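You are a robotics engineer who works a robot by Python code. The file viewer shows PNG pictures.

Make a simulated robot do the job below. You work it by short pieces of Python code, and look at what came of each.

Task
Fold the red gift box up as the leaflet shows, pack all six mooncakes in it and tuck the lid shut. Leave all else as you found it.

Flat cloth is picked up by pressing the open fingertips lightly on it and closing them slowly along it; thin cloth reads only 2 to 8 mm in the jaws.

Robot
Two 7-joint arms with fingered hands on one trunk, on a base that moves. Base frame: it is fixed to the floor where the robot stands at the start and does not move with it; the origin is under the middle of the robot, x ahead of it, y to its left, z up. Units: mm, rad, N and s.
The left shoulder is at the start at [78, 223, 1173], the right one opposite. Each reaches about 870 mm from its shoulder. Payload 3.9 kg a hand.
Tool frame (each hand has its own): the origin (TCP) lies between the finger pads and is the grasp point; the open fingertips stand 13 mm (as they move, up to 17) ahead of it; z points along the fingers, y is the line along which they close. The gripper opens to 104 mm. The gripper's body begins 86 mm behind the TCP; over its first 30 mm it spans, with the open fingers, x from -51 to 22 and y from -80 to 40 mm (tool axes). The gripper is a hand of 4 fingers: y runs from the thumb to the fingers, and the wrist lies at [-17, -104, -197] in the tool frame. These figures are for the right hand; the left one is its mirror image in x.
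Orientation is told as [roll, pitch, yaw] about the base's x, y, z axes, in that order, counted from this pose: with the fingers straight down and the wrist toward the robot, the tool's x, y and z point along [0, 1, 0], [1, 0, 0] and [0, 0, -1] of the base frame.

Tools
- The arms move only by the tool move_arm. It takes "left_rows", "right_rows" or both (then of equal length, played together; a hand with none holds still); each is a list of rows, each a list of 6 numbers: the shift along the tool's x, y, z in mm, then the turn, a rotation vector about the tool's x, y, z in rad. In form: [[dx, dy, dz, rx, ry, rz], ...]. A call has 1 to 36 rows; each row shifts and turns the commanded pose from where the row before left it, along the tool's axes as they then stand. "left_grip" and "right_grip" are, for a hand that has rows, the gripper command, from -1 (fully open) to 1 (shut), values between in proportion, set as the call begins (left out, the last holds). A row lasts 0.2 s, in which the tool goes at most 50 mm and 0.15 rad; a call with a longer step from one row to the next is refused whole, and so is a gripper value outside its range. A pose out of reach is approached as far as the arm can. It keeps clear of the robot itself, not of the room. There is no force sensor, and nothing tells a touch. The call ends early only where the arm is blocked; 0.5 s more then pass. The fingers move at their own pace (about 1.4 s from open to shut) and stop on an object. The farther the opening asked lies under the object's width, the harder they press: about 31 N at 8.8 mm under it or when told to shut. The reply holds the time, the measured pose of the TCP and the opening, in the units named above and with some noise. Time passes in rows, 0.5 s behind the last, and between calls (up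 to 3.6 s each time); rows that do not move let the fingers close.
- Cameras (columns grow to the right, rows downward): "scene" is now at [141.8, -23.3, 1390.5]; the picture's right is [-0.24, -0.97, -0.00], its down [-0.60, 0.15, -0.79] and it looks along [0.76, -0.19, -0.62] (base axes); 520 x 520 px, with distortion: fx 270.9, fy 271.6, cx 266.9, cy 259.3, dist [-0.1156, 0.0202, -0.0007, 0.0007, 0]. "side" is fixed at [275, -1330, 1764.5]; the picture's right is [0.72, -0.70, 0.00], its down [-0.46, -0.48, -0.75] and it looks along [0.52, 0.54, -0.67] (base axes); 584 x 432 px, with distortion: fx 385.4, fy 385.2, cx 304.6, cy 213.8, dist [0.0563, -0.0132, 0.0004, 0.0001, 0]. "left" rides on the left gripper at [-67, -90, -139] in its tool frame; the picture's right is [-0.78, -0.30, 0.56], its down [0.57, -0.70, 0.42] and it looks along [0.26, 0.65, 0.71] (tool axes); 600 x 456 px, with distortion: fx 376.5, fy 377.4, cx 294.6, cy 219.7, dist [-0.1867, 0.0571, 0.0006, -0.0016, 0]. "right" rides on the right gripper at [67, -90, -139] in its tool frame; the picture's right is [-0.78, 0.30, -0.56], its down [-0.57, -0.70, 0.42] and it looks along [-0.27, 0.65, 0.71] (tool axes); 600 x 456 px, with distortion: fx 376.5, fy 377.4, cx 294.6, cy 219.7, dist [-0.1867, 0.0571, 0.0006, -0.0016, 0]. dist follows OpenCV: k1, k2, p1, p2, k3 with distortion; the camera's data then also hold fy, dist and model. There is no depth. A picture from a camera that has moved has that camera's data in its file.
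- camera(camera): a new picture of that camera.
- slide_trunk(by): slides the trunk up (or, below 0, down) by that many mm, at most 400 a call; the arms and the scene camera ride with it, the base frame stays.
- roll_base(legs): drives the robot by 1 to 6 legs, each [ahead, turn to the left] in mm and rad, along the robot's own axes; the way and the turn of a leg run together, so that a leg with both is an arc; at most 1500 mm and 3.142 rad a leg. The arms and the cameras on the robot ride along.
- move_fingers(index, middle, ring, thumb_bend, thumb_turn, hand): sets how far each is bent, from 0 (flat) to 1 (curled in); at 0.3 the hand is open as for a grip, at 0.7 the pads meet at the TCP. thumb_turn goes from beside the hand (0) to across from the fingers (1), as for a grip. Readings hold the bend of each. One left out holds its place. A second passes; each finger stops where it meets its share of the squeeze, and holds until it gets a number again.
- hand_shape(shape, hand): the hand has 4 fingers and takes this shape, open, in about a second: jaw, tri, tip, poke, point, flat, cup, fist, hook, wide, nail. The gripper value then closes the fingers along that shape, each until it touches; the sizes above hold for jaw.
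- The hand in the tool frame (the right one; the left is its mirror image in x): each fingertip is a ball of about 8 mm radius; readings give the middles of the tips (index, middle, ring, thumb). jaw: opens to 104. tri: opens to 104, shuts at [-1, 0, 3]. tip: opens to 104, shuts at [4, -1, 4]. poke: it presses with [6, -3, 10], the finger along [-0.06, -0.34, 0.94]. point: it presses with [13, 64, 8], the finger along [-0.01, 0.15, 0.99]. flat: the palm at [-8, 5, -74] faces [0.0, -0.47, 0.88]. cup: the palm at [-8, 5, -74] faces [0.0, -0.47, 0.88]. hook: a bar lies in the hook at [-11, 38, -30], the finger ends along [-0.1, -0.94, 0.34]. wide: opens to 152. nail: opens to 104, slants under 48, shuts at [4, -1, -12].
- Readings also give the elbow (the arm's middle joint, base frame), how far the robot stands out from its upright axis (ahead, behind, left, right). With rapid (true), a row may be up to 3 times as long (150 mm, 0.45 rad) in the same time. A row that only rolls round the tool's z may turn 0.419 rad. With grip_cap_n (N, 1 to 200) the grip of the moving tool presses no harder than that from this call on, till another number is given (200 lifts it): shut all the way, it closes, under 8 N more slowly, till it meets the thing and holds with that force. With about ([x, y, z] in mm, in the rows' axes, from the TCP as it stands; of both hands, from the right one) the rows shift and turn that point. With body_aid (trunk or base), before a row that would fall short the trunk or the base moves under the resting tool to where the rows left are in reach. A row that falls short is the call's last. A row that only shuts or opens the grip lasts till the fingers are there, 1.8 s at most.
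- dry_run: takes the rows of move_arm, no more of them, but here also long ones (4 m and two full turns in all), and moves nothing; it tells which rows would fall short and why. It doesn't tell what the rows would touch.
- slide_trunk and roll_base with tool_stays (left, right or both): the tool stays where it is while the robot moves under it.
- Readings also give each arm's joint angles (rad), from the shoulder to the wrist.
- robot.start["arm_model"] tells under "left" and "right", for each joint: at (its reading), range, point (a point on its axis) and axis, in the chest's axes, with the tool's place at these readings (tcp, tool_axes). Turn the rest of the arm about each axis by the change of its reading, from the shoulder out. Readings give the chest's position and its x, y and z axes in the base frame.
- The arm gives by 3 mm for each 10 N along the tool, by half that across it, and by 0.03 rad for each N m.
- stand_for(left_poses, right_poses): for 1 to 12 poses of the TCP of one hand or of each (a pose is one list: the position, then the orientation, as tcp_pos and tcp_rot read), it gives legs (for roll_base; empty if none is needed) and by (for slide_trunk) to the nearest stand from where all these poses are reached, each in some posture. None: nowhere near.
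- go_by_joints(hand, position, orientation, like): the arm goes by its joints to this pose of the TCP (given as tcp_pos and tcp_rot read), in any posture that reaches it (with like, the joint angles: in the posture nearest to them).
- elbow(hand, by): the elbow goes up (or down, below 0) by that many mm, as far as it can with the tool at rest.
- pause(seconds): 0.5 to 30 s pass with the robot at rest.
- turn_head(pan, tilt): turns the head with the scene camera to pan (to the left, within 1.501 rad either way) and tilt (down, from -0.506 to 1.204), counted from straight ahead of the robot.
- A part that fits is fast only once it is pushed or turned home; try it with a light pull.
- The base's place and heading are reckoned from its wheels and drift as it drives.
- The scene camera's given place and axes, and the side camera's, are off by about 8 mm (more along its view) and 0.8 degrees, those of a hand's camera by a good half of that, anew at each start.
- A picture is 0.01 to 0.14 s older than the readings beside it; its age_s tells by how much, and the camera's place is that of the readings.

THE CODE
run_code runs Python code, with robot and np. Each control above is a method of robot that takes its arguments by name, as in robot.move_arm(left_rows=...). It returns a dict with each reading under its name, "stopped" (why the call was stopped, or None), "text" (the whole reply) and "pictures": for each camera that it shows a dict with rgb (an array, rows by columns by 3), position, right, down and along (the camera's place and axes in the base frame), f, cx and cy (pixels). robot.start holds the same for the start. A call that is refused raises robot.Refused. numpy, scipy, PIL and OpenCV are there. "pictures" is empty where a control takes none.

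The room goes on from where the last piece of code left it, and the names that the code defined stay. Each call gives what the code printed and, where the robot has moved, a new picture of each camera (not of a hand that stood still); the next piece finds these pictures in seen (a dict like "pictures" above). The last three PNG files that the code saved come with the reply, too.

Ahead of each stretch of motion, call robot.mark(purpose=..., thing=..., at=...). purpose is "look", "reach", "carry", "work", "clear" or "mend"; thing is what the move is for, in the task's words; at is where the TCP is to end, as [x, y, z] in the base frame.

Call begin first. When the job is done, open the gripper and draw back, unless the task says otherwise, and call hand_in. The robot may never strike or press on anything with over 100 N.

Request:
begin()

```text
The code runs in /workdir/runs/start0.
clock: 0.0
left_tcp_pos: [488.9, 45.6, 1002.5]
left_tcp_rot: [0.003, 0.0, 0.0]
left_finger_gap: 103.5
left_shape: jaw
left_bend: [0.3, 0.3, 0.3, 0.3, 0.98]
left_fingertips: [[-11.8, 58.5, 2.7], [10.5, 59.9, 4.2], [35.1, 60.1, -0.2], [-0.6, -60.2, 1.4]]
left_joint angles: [0.417, -0.133, -0.515, 2.149, -0.311, -2.004, 0.464]
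left_elbow: [206.6, 163.2, 921.7]
right_tcp_pos: [453.1, -402.2, 978.2]
right_tcp_rot: [0.0, 0.0, 0.001]
right_finger_gap: 103.7
right_shape: jaw
right_bend: [0.3, 0.3, 0.3, 0.3, 0.98]
right_fingertips: [[11.8, 59.2, 3.5], [-10.7, 60.1, 4.2], [-34.9, 58.9, 0.2], [-0.7, -59.9, 0.9]]
right_joint angles: [-0.616, 1.388, 0.543, 2.349, 1.126, -1.052, 0.588]
right_elbow: [10.4, -506.0, 1143.6]
trunk travel left (down, up): [-624.0, 316.0]
robot x, y, heading: [-2.6, -0.3, 0.0]
stands out: [566.0, 235.0, 291.0, 576.0]
chest position: [-0.7, 0.1, 1170.8]
chest axes: [[1.0, 0.0, -0.0001], [0.0, 1.0, 0.0002], [0.0001, -0.0002, 1.0]]
head pan, tilt: [-0.246, 0.663]
at 0 s; pictures: scene, right, left, side
```

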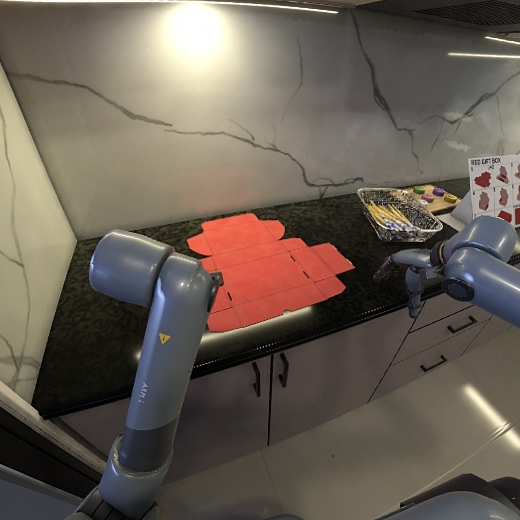

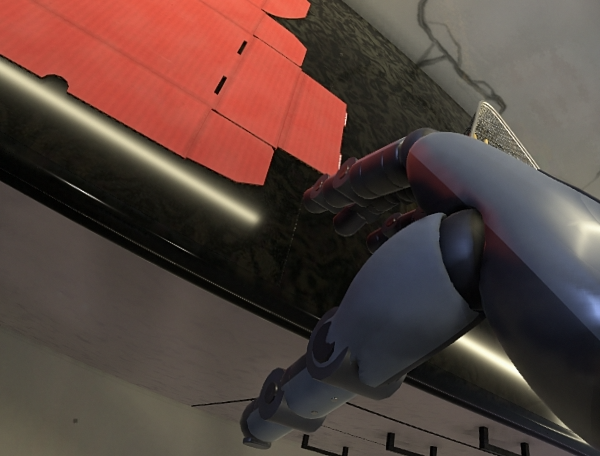

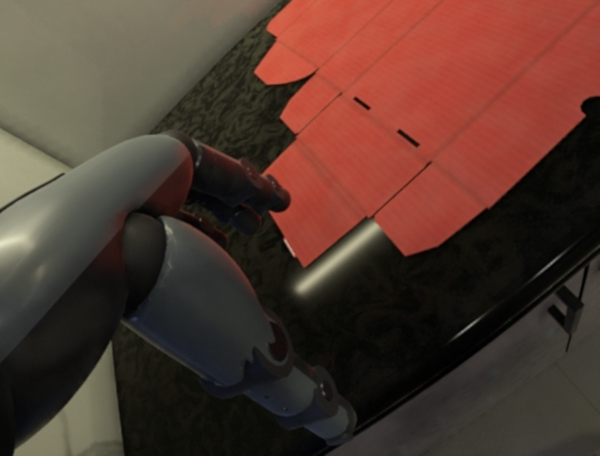

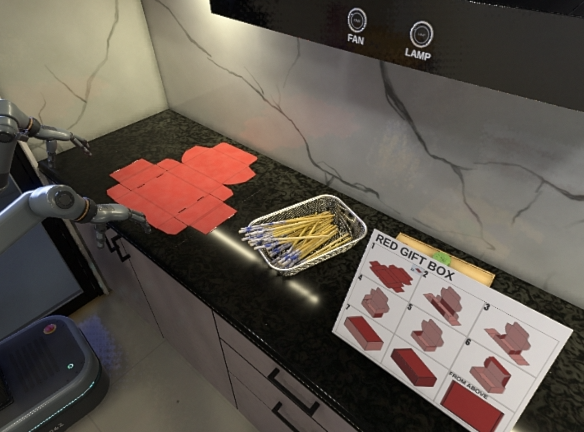

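```python
from PIL import Image
import cv2, os
S=robot.start
print(S.keys())
for k,v in S.items():
    if k not in('pictures','text'): print(k,v)
for k,p in S['pictures'].items():
    print(k,{a:(b if a!='rgb' else b.shape) for a,b in p.items()})
def crop(p,box,s,name):
    im=Image.fromarray(p['rgb'] if isinstance(p,dict) else p).crop(box)
    im=im.resize((int(im.width*s),int(im.height*s)),Image.LANCZOS); im.save(name); return im
crop(S['pictures']['side'],(324,220,584,432),5,'a.png')
crop(S['pictures']['scene'],(340,130,520,290),6,'b.png')
print(os.listdir('.'))
```

```text
dict_keys(['stopped', 'text', 'clock', 'left_tcp_pos', 'left_tcp_rot', 'left_finger_gap', 'left_shape', 'left_bend', 'left_fingertips', 'left_joint angles', 'left_elbow', 'right_tcp_pos', 'right_tcp_rot', 'right_finger_gap', 'right_shape', 'right_bend', 'right_fingertips', 'right_joint angles', 'right_elbow', 'trunk travel left (down, up)', 'robot x, y, heading', 'stands out', 'chest position', 'chest axes', 'head pan, tilt', 'pictures', 'arm_model'])
stopped None
clock 0.0
left_tcp_pos [488.9, 45.6, 1002.5]
left_tcp_rot [0.003, 0.0, 0.0]
left_finger_gap 103.5
left_shape jaw
left_bend [0.3, 0.3, 0.3, 0.3, 0.98]
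left_fingertips [[-11.8, 58.5, 2.7], [10.5, 59.9, 4.2], [35.1, 60.1, -0.2], [-0.6, -60.2, 1.4]]
left_joint angles [0.417, -0.133, -0.515, 2.149, -0.311, -2.004, 0.464]
left_elbow [206.6, 163.2, 921.7]
right_tcp_pos [453.1, -402.2, 978.2]
right_tcp_rot [0.0, 0.0, 0.001]
right_finger_gap 103.7
right_shape jaw
right_bend [0.3, 0.3, 0.3, 0.3, 0.98]
right_fingertips [[11.8, 59.2, 3.5], [-10.7, 60.1, 4.2], [-34.9, 58.9, 0.2], [-0.7, -59.9, 0.9]]
right_joint angles [-0.616, 1.388, 0.543, 2.349, 1.126, -1.052, 0.588]
right_elbow [10.4, -506.0, 1143.6]
trunk travel left (down, up) [-624.0, 316.0]
robot x, y, heading [-2.6, -0.3, 0.0]
stands out [566.0, 235.0, 291.0, 576.0]
chest position [-0.7, 0.1, 1170.8]
chest axes [[1.0, 0.0, -0.0001], [0.0, 1.0, 0.0002], [0.0001, -0.0002, 1.0]]
head pan, tilt [-0.246, 0.663]
arm_model {'left': {'at': [0.41644, -0.13334, -0.51452, 2.14798, -0.31032, -2.00277, 0.46356], 'range': [[-1.15192, 2.96706], [-0.40143, 2.56563], [-2.56563, 2.56563], [0.03491, 2.51327], [-2.86234, 2.86234], [-2.00713, 2.00713], [-3.00197, 3.00197]], 'point': [[69.9, 153.7, 0.1], [78.2, 222.7, 1.7], [110.0, 209.2, -77.8], [205.6, 160.1, -252.0], [269.6, 102.4, -178.8], [383.5, 63.3, 28.5], [416.6, 63.3, -15.4]], 'axis': [[0.0, -0.9554, -0.2954], [0.9145, -0.1195, 0.3865], [-0.3672, 0.156, 0.917], [-0.5979, -0.7948, -0.1042], [-0.3968, 0.4064, -0.8231], [-0.3567, -0.8945, -0.2697], [-0.602, -0.0007, 0.7985]], 'slides': [False, False, False, False, False, False, False], 'tcp': [488.0, 46.6, -168.0], 'tool_axes': [[-0.0004, 1.0, 0.0006], [1.0, 0.0004, 0.0002], [0.0002, 0.0006, -1.0]]}, 'right': {'at': [-0.6161, 1.38736, 0.54315, 2.34904, 1.12626, -1.05261, 0.58887], 'range': [[-1.15192, 2.96706], [-0.40143, 2.56563], [-2.56563, 2.56563], [0.03491, 2.51327], [-2.86234, 2.86234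], [-2.00713, 2.00713], [-3.00197, 3.00197]], 'point': [[69.9, -153.4, 0.1], [58.0, -221.7, 3.7], [34.7, -304.9, -5.0], [9.0, -506.7, -26.7], [118.8, -479.8, -25.6], [348.9, -418.9, 4.0], [382.0, -418.9, -39.9]], 'axis': [[0.0, -0.9553, 0.2957], [-0.8162, 0.1709, 0.5519], [-0.2686, -0.958, -0.1007], [0.0161, -0.109, 0.9939], [0.8745, 0.4835, 0.0388], [0.4446, -0.831, 0.3344], [0.6016, 0.0005, -0.7988]], 'slides': [False, False, False, False, False, False, False], 'tcp': [453.2, -402.0, -192.5], 'tool_axes': [[-0.0011, 1.0, -0.0003], [1.0, 0.0011, -0.0003], [-0.0003, -0.0003, -1.0]]}}
scene {'position': array([ 141.8,  -23.3, 1390.5]), 'right': array([-2.444e-01, -9.697e-01, -1.000e-04]), 'down': array([-0.5974,  0.1506, -0.7877]), 'along': array([ 0.7638, -0.1924, -0.6161]), 'f': 270.9, 'cx': 266.9, 'cy': 259.3, 'fy': 271.6, 'dist': array([-0.1156,  0.0202, -0.0007,  0.0007,  0.    ]), 'model': 'radial', 'age_s': 0.098, 'rgb': (520, 520, 3)}
right {'position': array([ 364. , -335.8, 1118.7]), 'right': array([ 0.2967, -0.7757,  0.5571]), 'down': array([-0.701 , -0.573 , -0.4247]), 'along': array([ 0.6487, -0.2645, -0.7136]), 'f': 376.5, 'cx': 294.6, 'cy': 219.7, 'fy': 377.4, 'dist': array([-0.1867,  0.0571,  0.0006, -0.0016,  0.    ]), 'model': 'radial', 'age_s': 0.105, 'rgb': (456, 600, 3)}
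left {'position': array([ 399.2,  -21.1, 1141.8]), 'right': array([-0.2953, -0.7759, -0.5575]), 'down': array([-0.7005,  0.5726, -0.4259]), 'along': array([ 0.6497,  0.2647, -0.7126]), 'f': 376.5, 'cx': 294.6, 'cy': 219.7, 'fy': 377.4, 'dist': array([-0.1867,  0.0571,  0.0006, -0.0016,  0.    ]), 'model': 'radial', 'age_s': 0.082, 'rgb': (456, 600, 3)}
side {'position': array([  275. , -1330. ,  1764.5]), 'right': array([ 0.7177, -0.6963,  0.    ]), 'down': array([-0.4642, -0.4784, -0.7454]), 'along': array([ 0.519 ,  0.535 , -0.6666]), 'f': 385.4, 'cx': 304.6, 'cy': 213.8, 'fy': 385.2, 'dist': array([ 0.0563, -0.0132,  0.0004,  0.0001,  0.    ]), 'model': 'radial', 'age_s': 0.084, 'rgb': (432, 584, 3)}
['now.json', '.link', '.new', 'a.png', '.mark', '.shown', 'printed.txt', 'pics', 'b.png']
at 0 s; pictures: a.png, b.png
```

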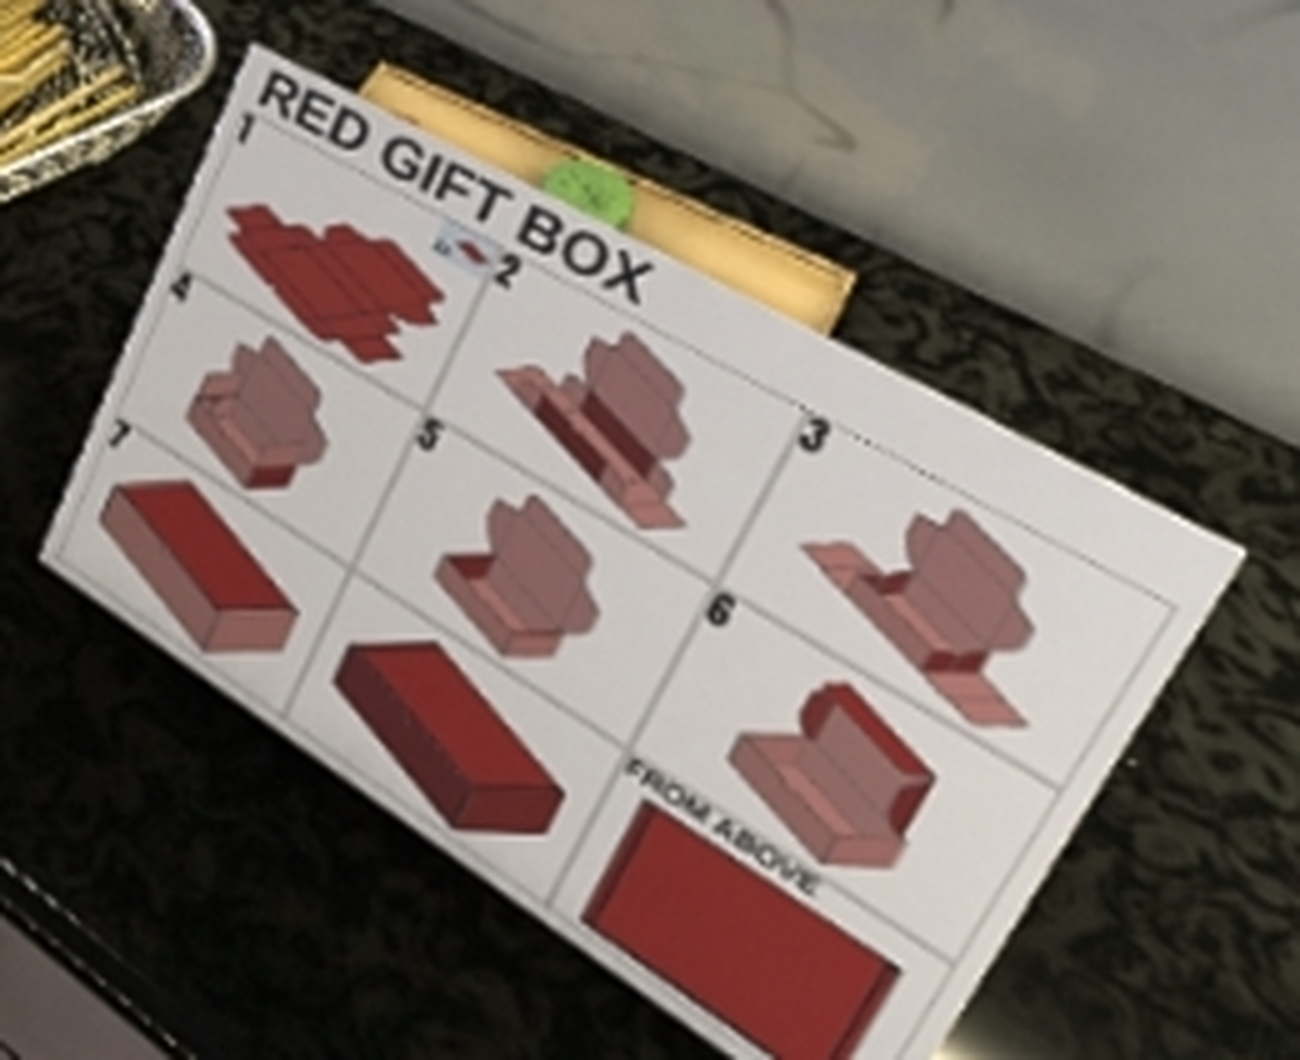

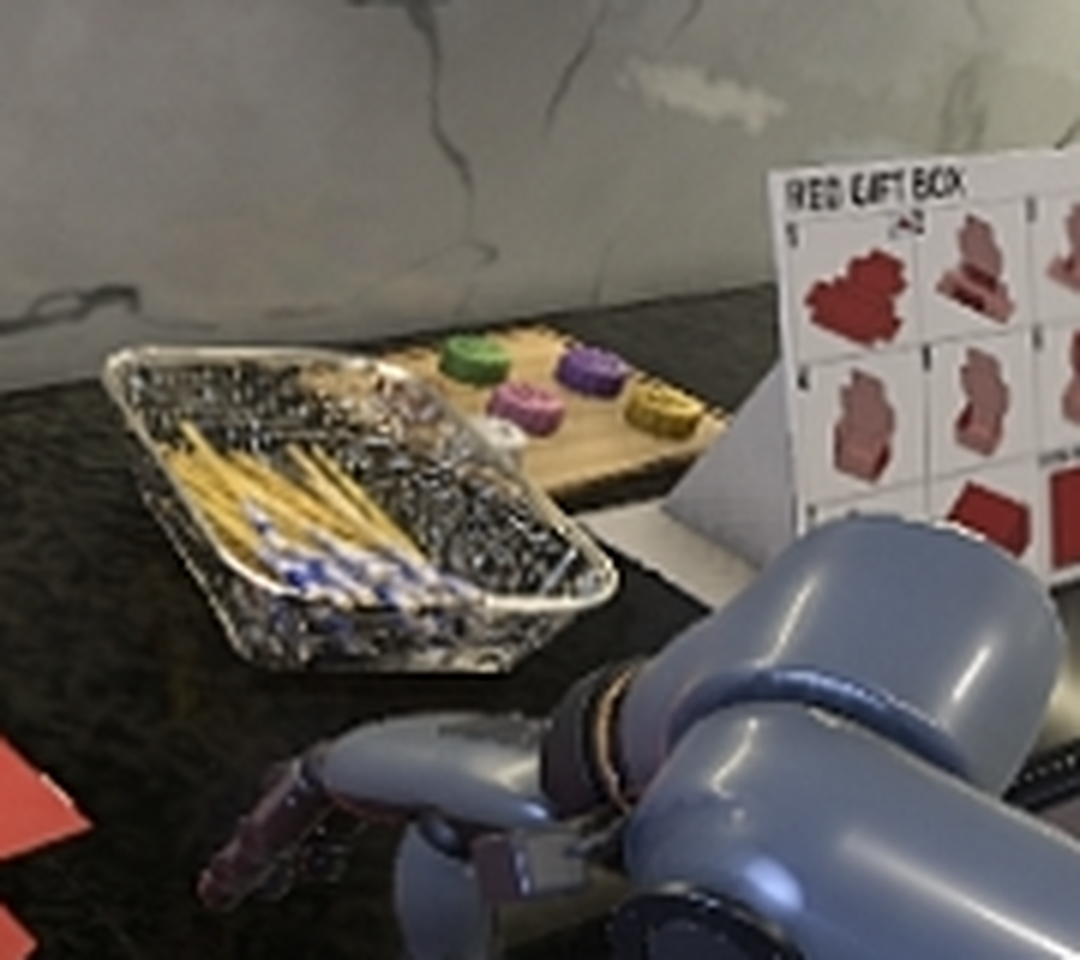

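```python
import time
def grab(cam,n=1):
    ps=[robot.camera(camera=cam)['pictures'][cam] for i in range(n)]
    p=dict(ps[-1]); p['rgb']=np.clip(np.mean([q['rgb'].astype(float) for q in ps],0),0,255).astype(np.uint8); return p
t=time.time()
P0={c:grab(c,6) for c in ['scene','side','left','right']}
print(time.time()-t)
r=robot.camera(camera='side'); print(r['text'])
crop(P0['scene'],(170,195,370,345),6,'a.png')
crop(P0['side'],(90,130,280,250),7,'b.png')
crop(P0['right'],(0,0,400,260),3.5,'c.png')
```

```text
15.93228816986084
taken
at 0 s; pictures: a.png, b.png, c.png
```

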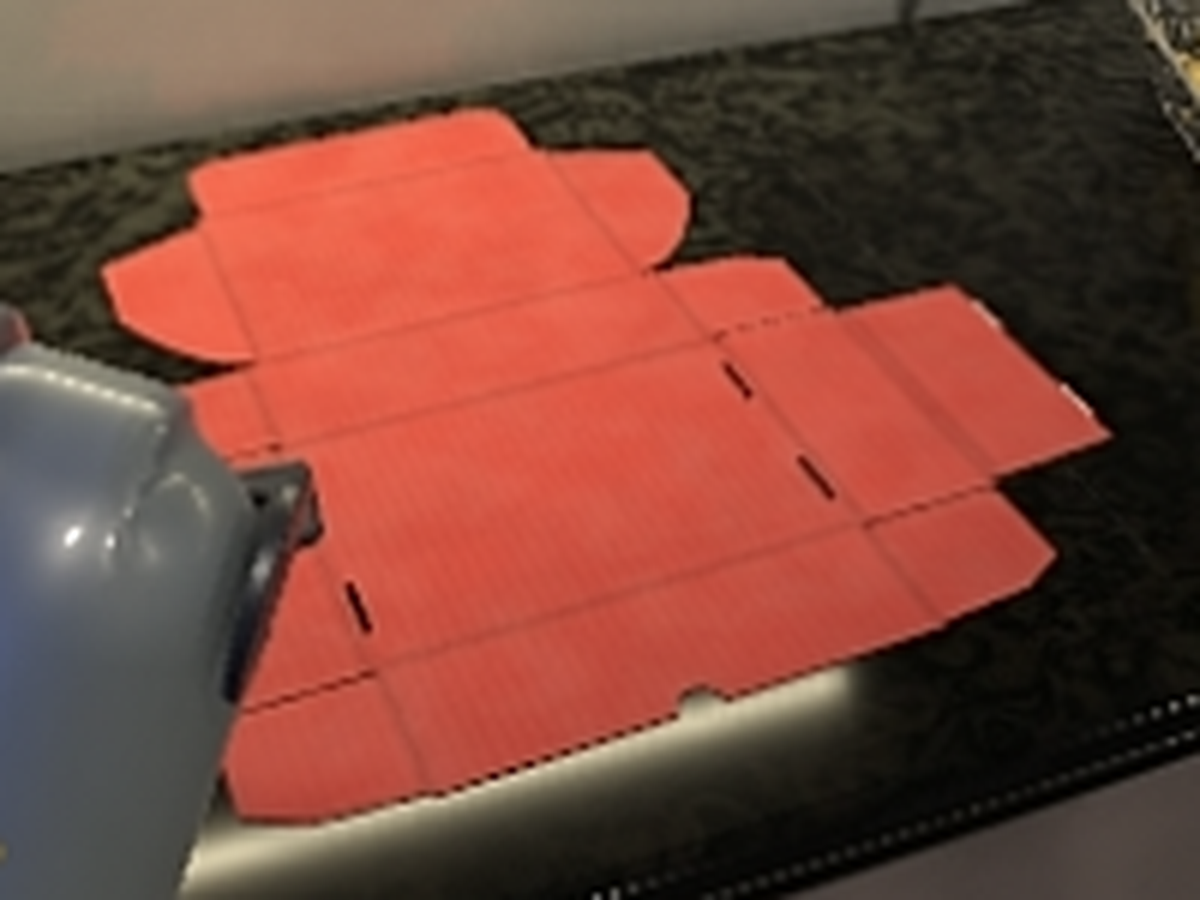

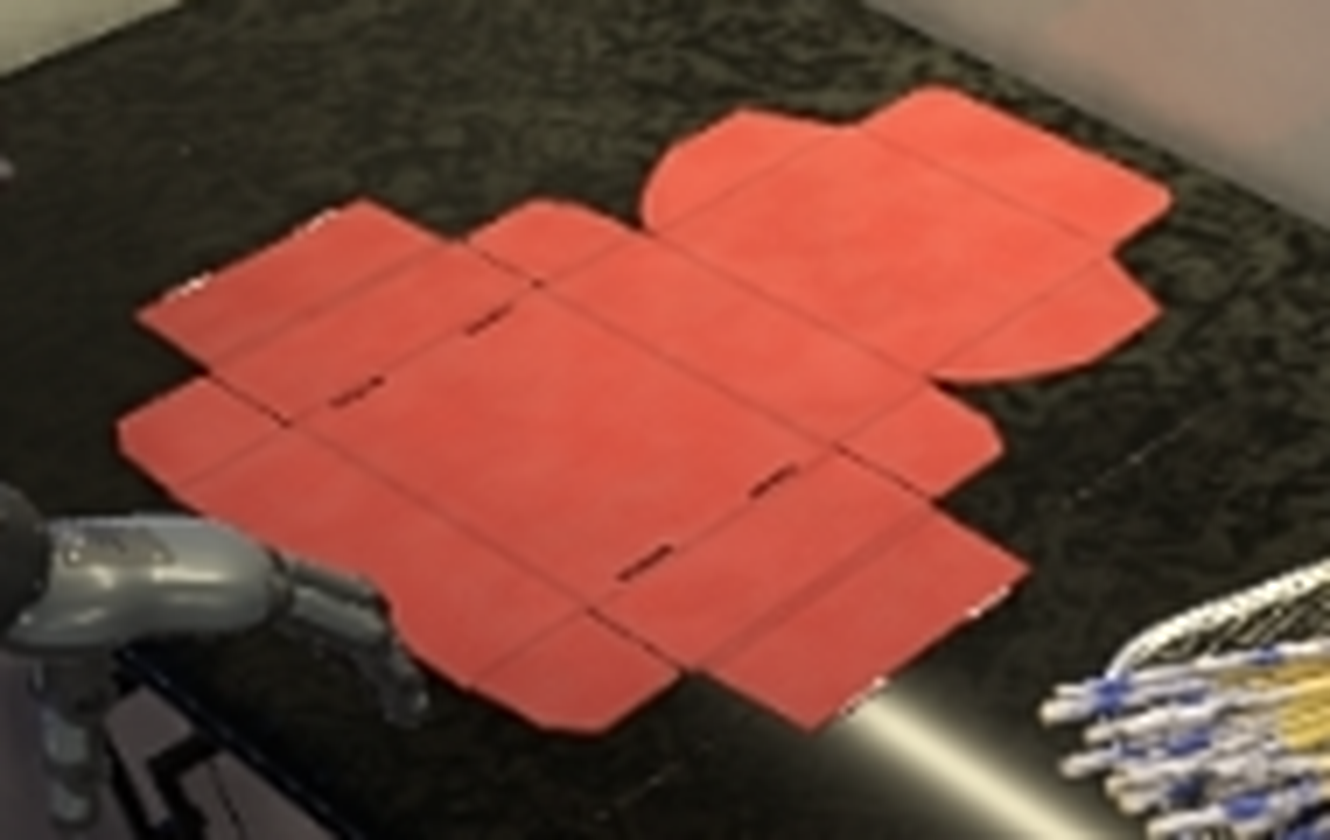

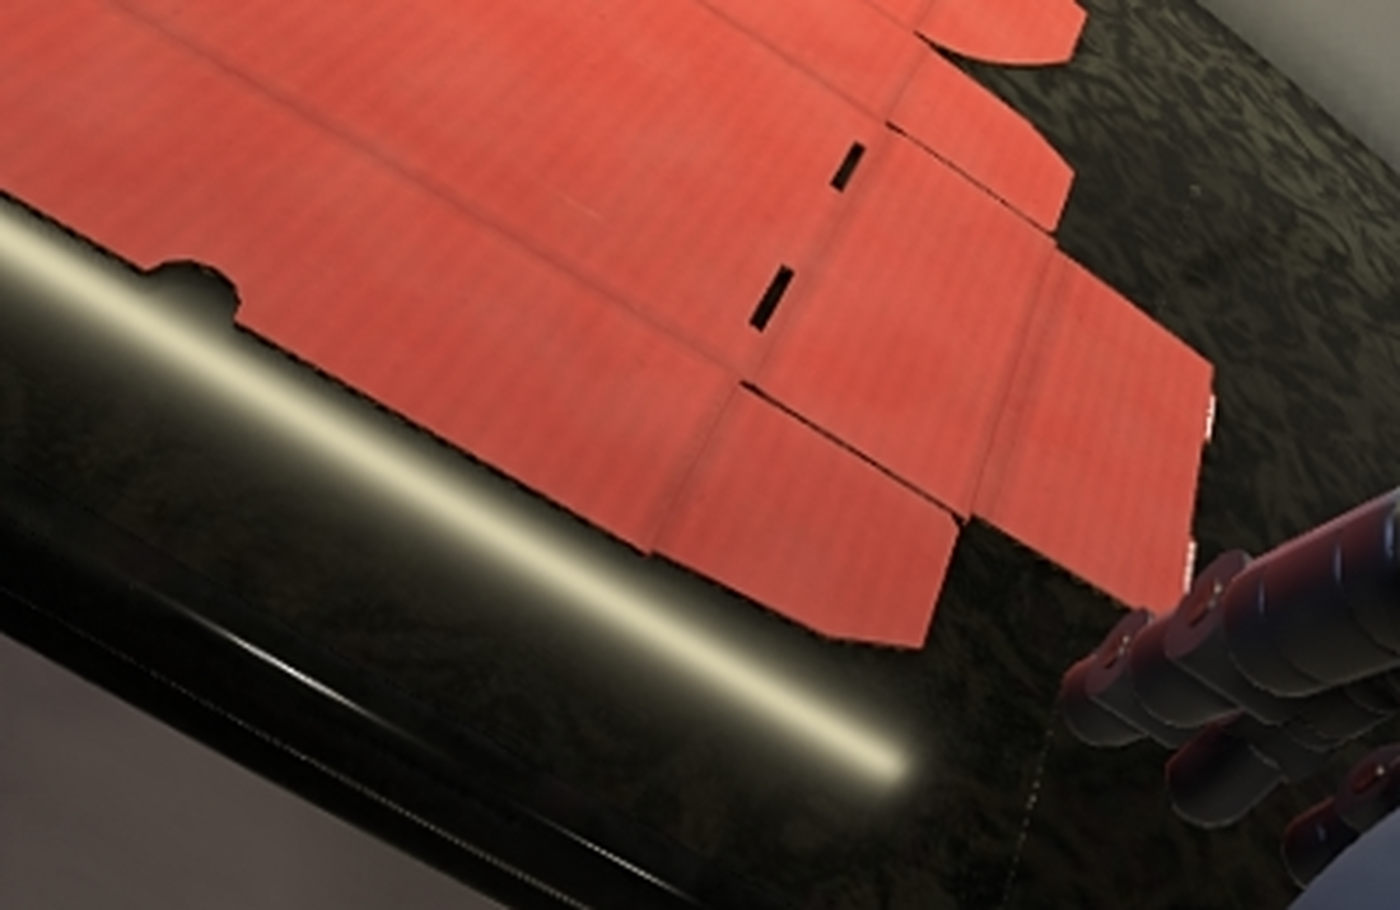

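```python
crop(P0['left'],(230,0,600,290),3.5,'a.png')
# rectify leaflet
src=np.float32([[324+254/5,220+44/5],[324+1246/5,220+552/5],[324+935/5,220+1060/5],[324+40/5,220+556/5]])
im=P0['side']['rgb']
crop(P0['side'],(330,230,470,360),9,'b.png')
crop(P0['side'],(430,280,570,410),9,'c.png')
```

```text
at 0 s; pictures: a.png, b.png, c.png
```

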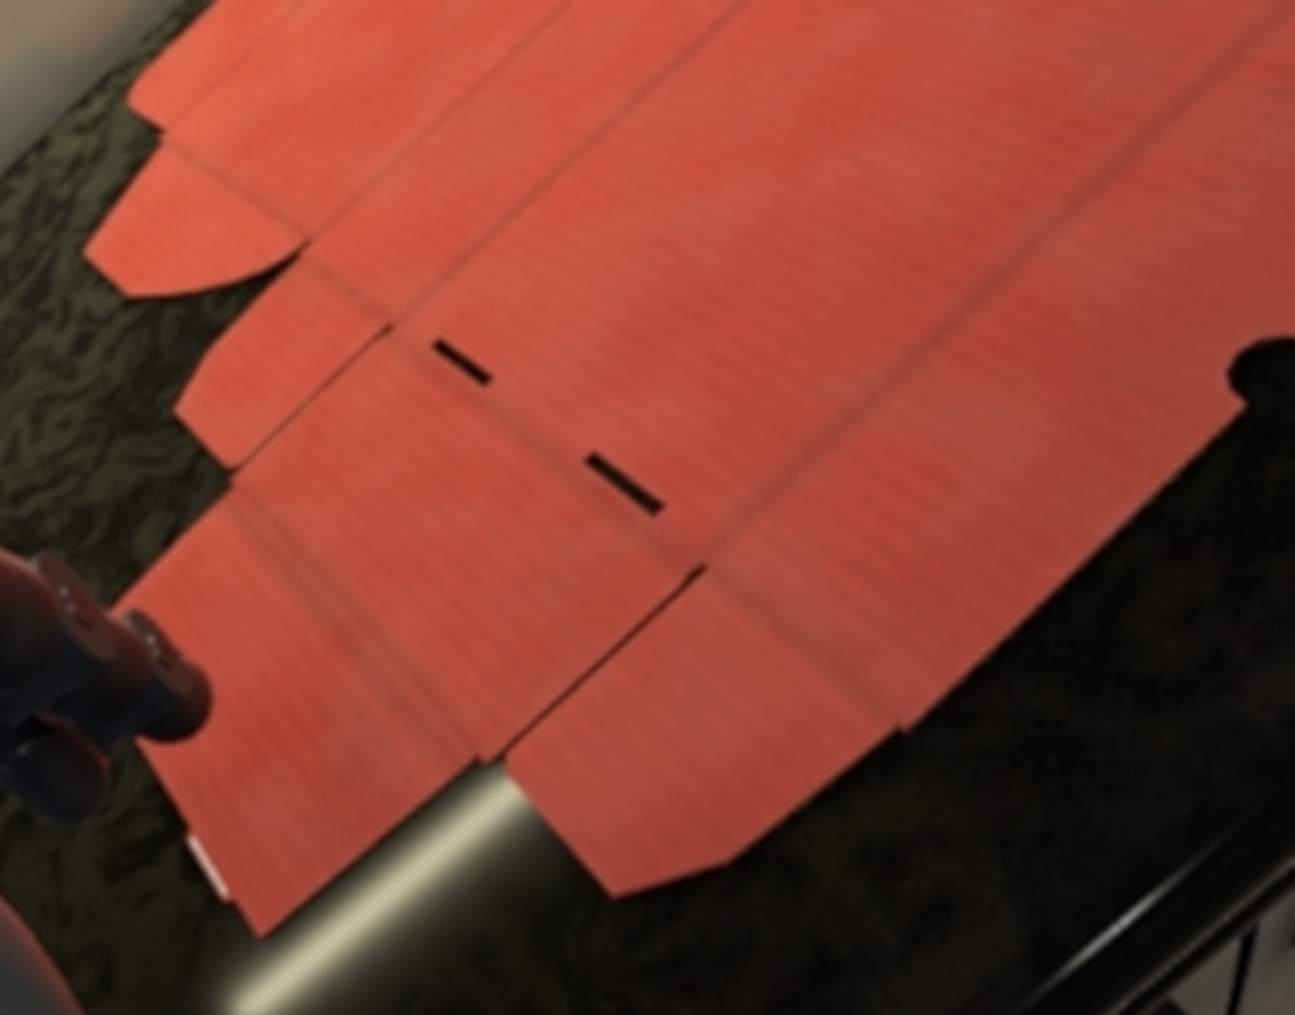

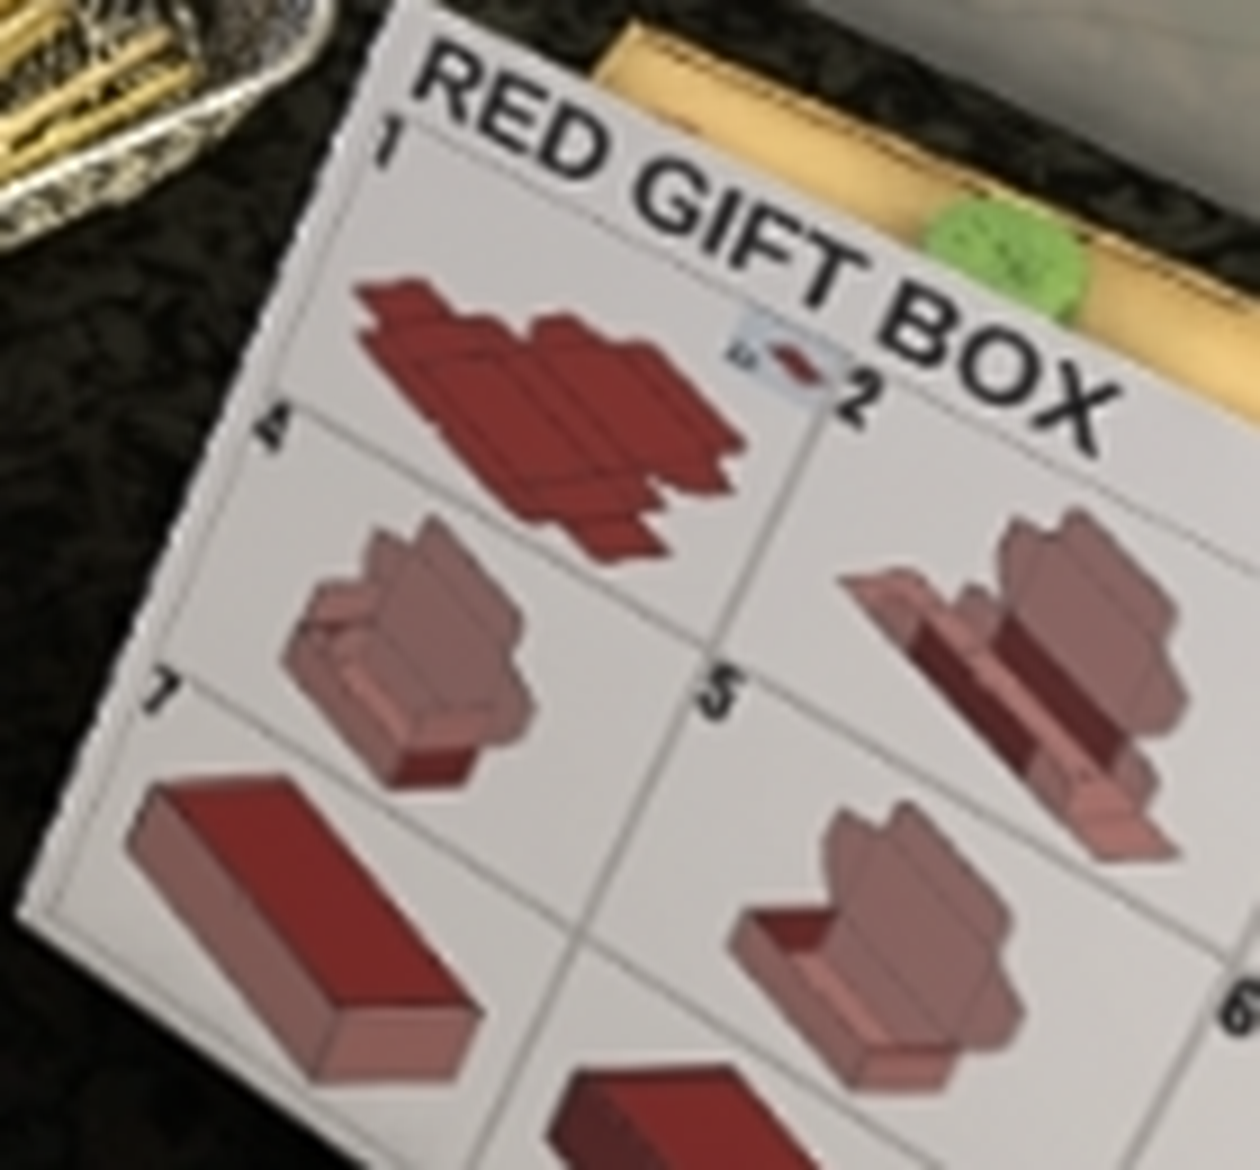

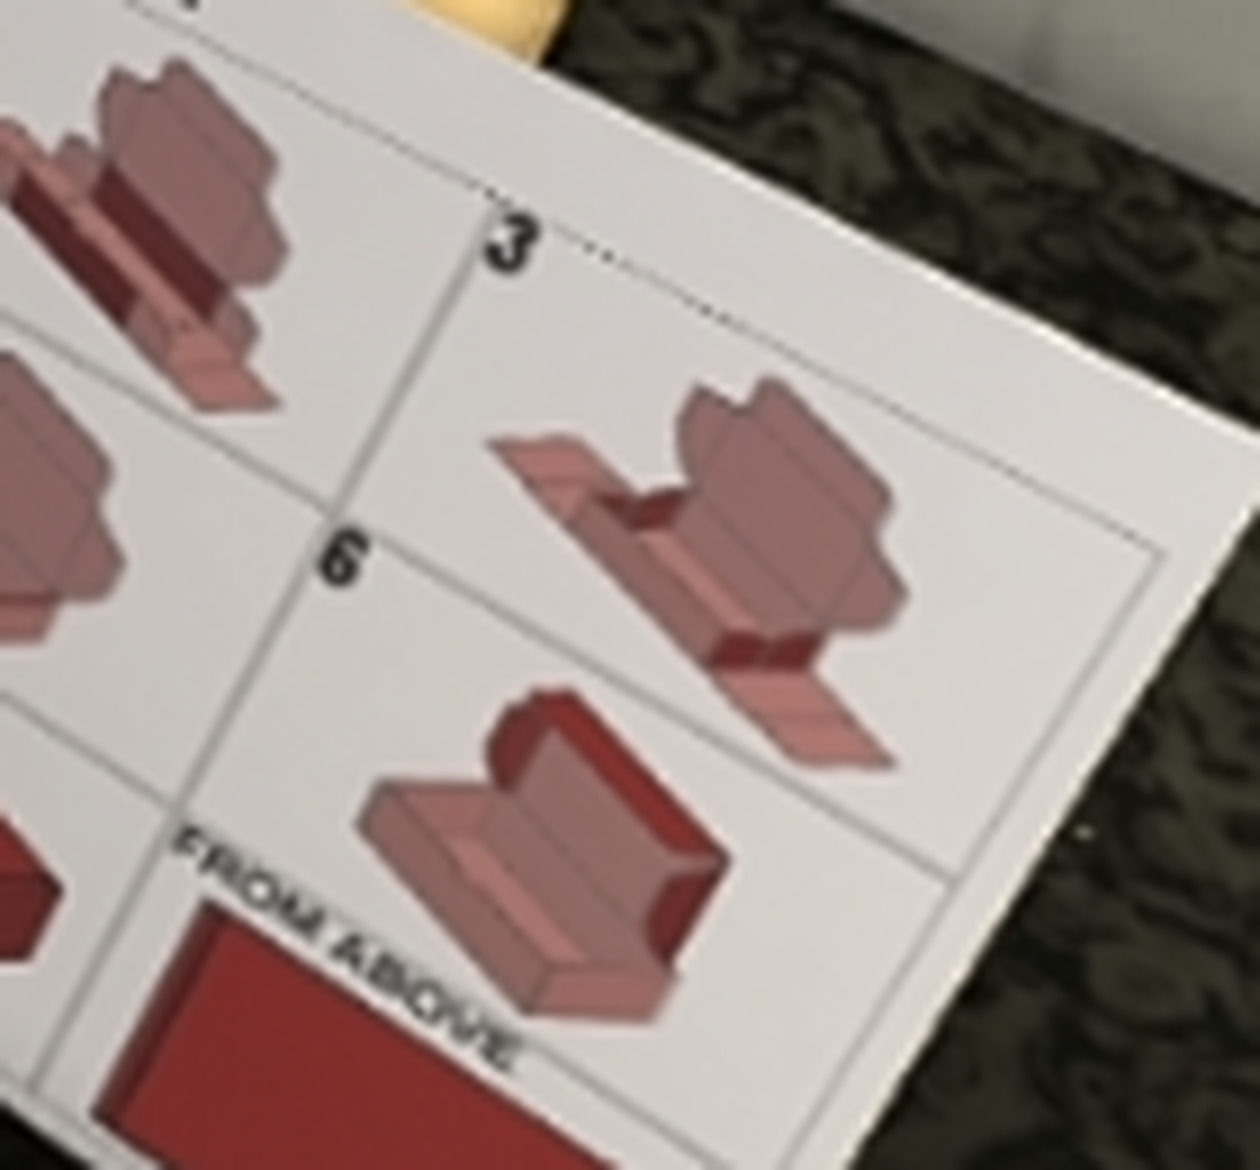

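```python
from scipy.spatial.transform import Rotation as Rot
from scipy.optimize import least_squares
np.set_printoptions(precision=1,suppress=True,linewidth=160)
def camR(p): 
    R=np.array([p['right'],p['down'],p['along']],float)
    U,_,Vt=np.linalg.svd(R); return U@Vt
def Kmat(p): return np.array([[p['f'],0,p['cx']],[0,p.get('fy',p['f']),p['cy']],[0,0,1.]])
def proj(p,X):
    X=np.atleast_2d(np.array(X,float)); c=(X-p['position'])@camR(p).T
    x=c[:,0]/c[:,2]; y=c[:,1]/c[:,2]; k1,k2,p1,p2,k3=p['dist']; r2=x*x+y*y
    g=1+k1*r2+k2*r2*r2+k3*r2**3
    xd=x*g+2*p1*x*y+p2*(r2+2*x*x); yd=y*g+p1*(r2+2*y*y)+2*p2*x*y
    return np.stack([p['f']*xd+p['cx'],p['fy']*yd+p['cy']],1)
def ray(p,uv):
    uv=np.array(uv,float).reshape(-1,1,2)
    n=cv2.undistortPointsIter(uv,Kmat(p),np.array(p['dist'],float),None,None,(3,100,1e-9)).reshape(-1,2)
    d=np.c_[n,np.ones(len(n))]@camR(p); return d/np.linalg.norm(d,axis=1,keepdims=True)
def onz(p,uv,z):
    d=ray(p,uv); t=(z-p['position'][2])/d[:,2]; return p['position']+d*t[:,None]
def tri(obs):
    A=np.zeros((3,3));b=np.zeros(3)
    for p,uv in obs:
        d=ray(p,uv)[0]; M=np.eye(3)-np.outer(d,d); A+=M; b+=M@p['position']
    X=np.linalg.solve(A,b); return X,[np.round(proj(p,X)[0]-uv,1) for p,uv in obs]
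def uc(o,s,xy): return np.array([o[0]+xy[0]/s-0.5,o[1]+xy[1]/s-0.5])
raw={'scene':((170,195),6,dict(FR=(865,526),BR=(716,339),FL=(376,673),BL=(279,447),RIF=(1111,436),RIB=(955,285),SRF=(817,477),SRB=(738,381),SLF=(358,607),NL=(680,713),NR=(727,698),WL=(434,797),WR=(945,623),ERF=(1057,553),ELF=(238,818),DR=(652,151),DL=(101,272))),
'side':((90,130),7,dict(FR=(588,608),BR=(836,446),FL=(290,425),BL=(543,286),RIF=(812,733),RIB=(1029,572),LIF=(135,318),LIB=(365,197),SRF=(645,563),SRB=(773,482),SLF=(358,392),SLB=(489,320),ERF=(598,734),ELF=(117,428),DR=(1162,314),DL=(742,108))),
'right':((0,0),3.5,dict(FR=(741,383),BR=(886,123),RIB=(1214,367),SRF=(772,298),SRB=(848,167),ERF=(921,648),DR=(1087,14),NL=(146,271),NR=(236,322),WR=(650,555))),
'left':((230,0),3.5,dict(FL=(705,567),BL=(391,326),LIF=(261,938),SLF=(624,484),SLB=(462,363),ELF=(615,898),DL=(84,253),NL=(1247,405),WL=(906,735)))}
OBS={c:{k:uc(o,s,v) for k,v in d.items()} for c,(o,s,d) in raw.items()}
names=sorted({k for d in OBS.values() for k in d})
X0={}
for k in names:
    ob=[(P0[c],OBS[c][k]) for c in OBS if k in OBS[c]]
    if len(ob)>1:
        X0[k],e=tri(ob); print(k,X0[k],e)
```

```text
BL [771.1 -31.8 865.6] [array([2.2, 2.4]), array([ 0.4, -1.9]), array([-2.5,  1.1])]
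BR [ 809.2 -273.4  863.7] [array([2.5, 1.7]), array([ 1.3, -1.4]), array([-4.2, -3.8])]
DL [954.4  52.3 867. ] [array([2.1, 1.6]), array([ 0.2, -1.6]), array([-1.9,  2. ])]
DR [1010.8 -297.1  863.9] [array([2.5, 1.7]), array([ 1.1, -1.9]), array([-3.9, -3.1])]
ELF [547.6   7.9 864.4] [array([2.8, 3.7]), array([ 1.1, -2.4]), array([-2.5,  1.5])]
ERF [ 608.3 -379.2  863.6] [array([3.8, 2.2]), array([ 1.8, -1.8]), array([-6.4, -5.5])]
FL [610.7 -56.2 866.1] [array([2.4, 2.9]), array([ 0.7, -2. ]), array([-3. ,  0.9])]
FR [ 650.  -297.7  862.8] [array([3.2, 2.1]), array([ 1.8, -1.3]), array([-5.9, -5.6])]
LIF [590.8  89.8 864.9] [array([ 0.4, -0.9]), array([3.1, 2.7])]
NL [ 565.9 -178.4  858. ] [array([2.6, 2.5]), array([-0.3, -5.1]), array([-6.9, -1.6])]
NR [ 579.5 -198.8  848.3] [array([0.5, 2. ]), array([ 3.5, -5.1])]
RIB [ 823.  -425.   864.3] [array([3.4, 1.8]), array([ 1.3, -2. ]), array([-5.3, -3.9])]
RIF [ 682.1 -441.1  860.2] [array([1.4, 2.6]), array([ 1.1, -2.5])]
SLB [728.8 -45.5 864.3] [array([ 0.2, -0.7]), array([2.1, 1.5])]
SLF [649.7 -54.4 866.8] [array([2.4, 3. ]), array([ 0.6, -2. ]), array([-3.1,  0.6])]
SRB [ 770.5 -274.6  862.9] [array([3., 2.]), array([ 1.6, -1.6]), array([-5.3, -4.4])]
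SRF [ 687.8 -287.5  863.5] [array([3.1, 2.1]), array([ 1.7, -1.4]), array([-5.7, -5.4])]
WL [517.2 -61.1 909.2] [array([ 0.1, -0. ]), array([-0.1,  0.2])]
WR [ 605.5 -314.4  838.7] [array([0.4, 1.8]), array([ 3.1, -4.4])]
at 0 s; pictures: none, as the robot has not moved
```

```python
cams=['scene','side','left','right']
def corr(p,c):
    # c: 3 shift (camera axes), 3 rotvec (camera axes)
    R=camR(p); q=dict(p); q['position']=p['position']+c[:3]@R
    R2=Rot.from_rotvec(c[3:]).as_matrix().T@R
    q['right'],q['down'],q['along']=R2; return q
nm=[k for k in X0 if k not in('WL','WR','NL','NR')]
sig={'scene':(5,0.008),'side':(5,0.008),'left':(3,0.005),'right':(3,0.005)}
def res(v):
    C={c:v[6*i:6*i+6] for i,c in enumerate(cams)}; z=v[24]; XY=v[25:].reshape(-1,2); r=[]
    for c in cams:
        q=corr(P0[c],C[c])
        for j,k in enumerate(nm):
            if k in OBS[c]: r+=list((proj(q,[*XY[j],z])[0]-OBS[c][k])/0.4)
        r+=list(C[c][:3]/sig[c][0])+list(C[c][3:]/sig[c][1])
    return np.array(r)
v0=np.r_[np.zeros(24),864,np.array([X0[k][:2] for k in nm]).ravel()]
s=least_squares(res,v0,x_scale='jac')
CC={c:s.x[6*i:6*i+6] for i,c in enumerate(cams)}
print(s.cost,s.x[24]); 
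for c in cams: print(c,CC[c][:3],np.degrees(CC[c][3:]).round(2))
cov=np.linalg.inv(s.jac.T@s.jac); print('sd z',np.sqrt(cov[24,24]),np.sqrt(np.diag(cov)[25:29]))
ZT=s.x[24]
X1={k:s.x[25+2*j:27+2*j] for j,k in enumerate(nm)}
for k in X1: print(k,X1[k])
def fix(p,c): return corr(p,CC[c])
def topview(p,z,x0,x1,y0,y1,s=2,frame=None):
    xs=np.arange(x1,x0,-1/s); ys=np.arange(y1,y0,-1/s)
    Xg,Yg=np.meshgrid(xs,ys,indexing='ij'); pts=np.c_[Xg.ravel(),Yg.ravel(),np.full(Xg.size,z)]
    if frame is not None: pts=frame(pts)
    uv=proj(p,pts).astype(np.float32)
    bad=((pts-p['position'])@p['along'])<0.45*np.linalg.norm(pts-p['position'],axis=1); uv[bad]=-10
    return cv2.remap(p['rgb'],uv[:,0].reshape(Xg.shape),uv[:,1].reshape(Xg.shape),cv2.INTER_CUBIC)
Image.fromarray(topview(fix(P0['side'],'side'),ZT,400,1250,-1400,500,0.8)).save('a.png')
Image.fromarray(topview(fix(P0['scene'],'scene'),ZT,400,1250,-1400,500,0.8)).save('b.png')
```

```text
12.652007832916546 864.3251866592294
scene [ 5.8  4.5 -5.3] [-0.1  0.5 -0.1]
side [ 1.5 -0.   0.3] [0.1 0.1 0.1]
left [ 0.5 -2.3 -0.1] [-0.1  0.2 -0.2]
right [-2.7 -2.5  0.3] [-0.  -0.2  0.3]
sd z 2.9687715615860695 [3.4 2.8 3.2 2.5]
BL [772.1 -37. ]
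BR [ 807.  -277.2]
DL [958.  47.]
DR [1009. -302.]
ELF [548.1   3.1]
ERF [ 606.5 -382.3]
FL [611.8 -61.4]
FR [ 647.3 -301.5]
LIF [596.   89.4]
RIB [ 821.8 -429.5]
RIF [ 678.  -450.8]
SLB [733.7 -46.9]
SLF [651.2 -59.6]
SRB [ 767.9 -279.1]
SRF [ 685.6 -291.6]
at 0 s; pictures: a.png, b.png
```

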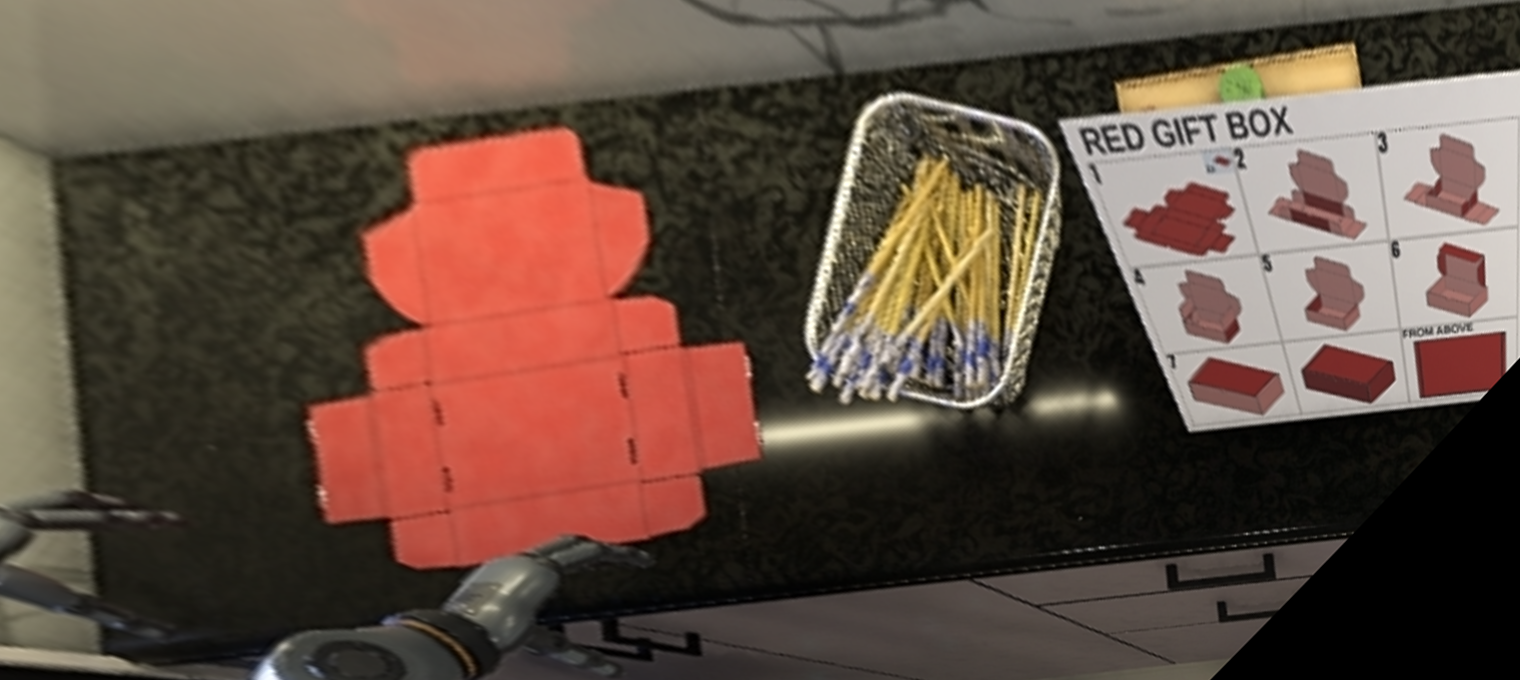

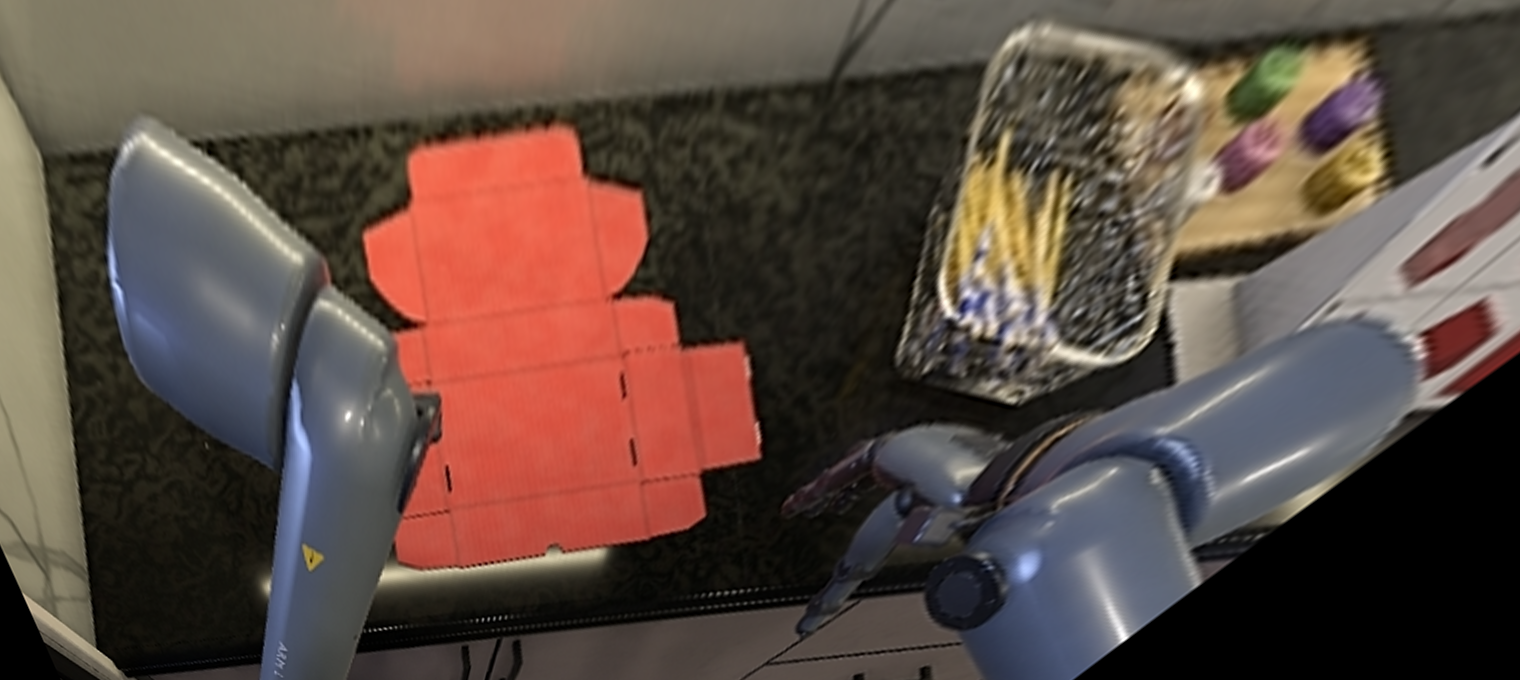

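```python
from PIL import ImageDraw
c0=np.mean([X1[k] for k in('FL','FR','BL','BR')],0)
a1=X1['BL']-X1['FL']+X1['BR']-X1['FR']; a2=X1['FL']-X1['FR']+X1['BL']-X1['BR']
th=(np.arctan2(a1[1],a1[0])*0.4+(np.arctan2(a2[1],a2[0])-np.pi/2)*0.6)
print(c0,np.degrees(np.arctan2(a1[1],a1[0])),np.degrees(np.arctan2(a2[1],a2[0])-np.pi/2))
BOX=dict(c=np.r_[c0,ZT],th=th)
def Rz(a): return Rot.from_euler('z',a).as_matrix()
def b2w(p,B=None):
    B=B or BOX; return np.array(p,float)@Rz(B['th']).T+B['c']
def w2b(p,B=None):
    B=B or BOX; return (np.array(p,float)-B['c'])@Rz(B['th'])
for k in X1: print(k,w2b([*X1[k],ZT])[:2])
def boxview(p,z=0,x0=-260,x1=460,y0=-320,y1=320,s=2,grid=True,name=None):
    im=Image.fromarray(topview(p,z,x0,x1,y0,y1,s,frame=b2w)); d=ImageDraw.Draw(im,'RGBA')
    if grid:
        for x in range(int(np.ceil(x0/50))*50,int(x1),50):
            d.line([(0,(x1-x)*s),(im.width,(x1-x)*s)],fill=(0,255,255,70)); d.text((2,(x1-x)*s),str(x),fill=(255,255,0))
        for y in range(int(np.ceil(y0/50))*50,int(y1),50):
            d.line([((y1-y)*s,0),((y1-y)*s,im.height)],fill=(0,255,255,70)); d.text(((y1-y)*s,2),str(y),fill=(255,255,0))
    if name: im.save(name)
    return im
boxview(fix(P0['side'],'side'),name='a.png');boxview(fix(P0['right'],'right'),x0=-200,x1=200,y0=-320,y1=50,s=3.4,name='b.png');boxview(fix(P0['left'],'left'),x0=-200,x1=420,y0=-50,y1=320,s=2.4,name='c.png')
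```

```text
[ 709.5 -169.3] 8.649233030978191 8.3377007790326
BL [ 81.4 121.6]
BR [  80.5 -121.1]
DL [277.5 177.3]
DR [ 276.7 -175.3]
ELF [-134.3  194.2]
ERF [-133.3 -195.6]
FL [-80.8 121.1]
FR [ -81.  -121.6]
LIF [-74.3 272.6]
RIB [  72.8 -273.9]
RIF [ -72.6 -273.8]
SLB [ 41.9 117.5]
SLF [-41.5 117.1]
SRB [  41.6 -117.2]
SRF [ -41.7 -117.5]
at 0 s; pictures: a.png, b.png, c.png
```

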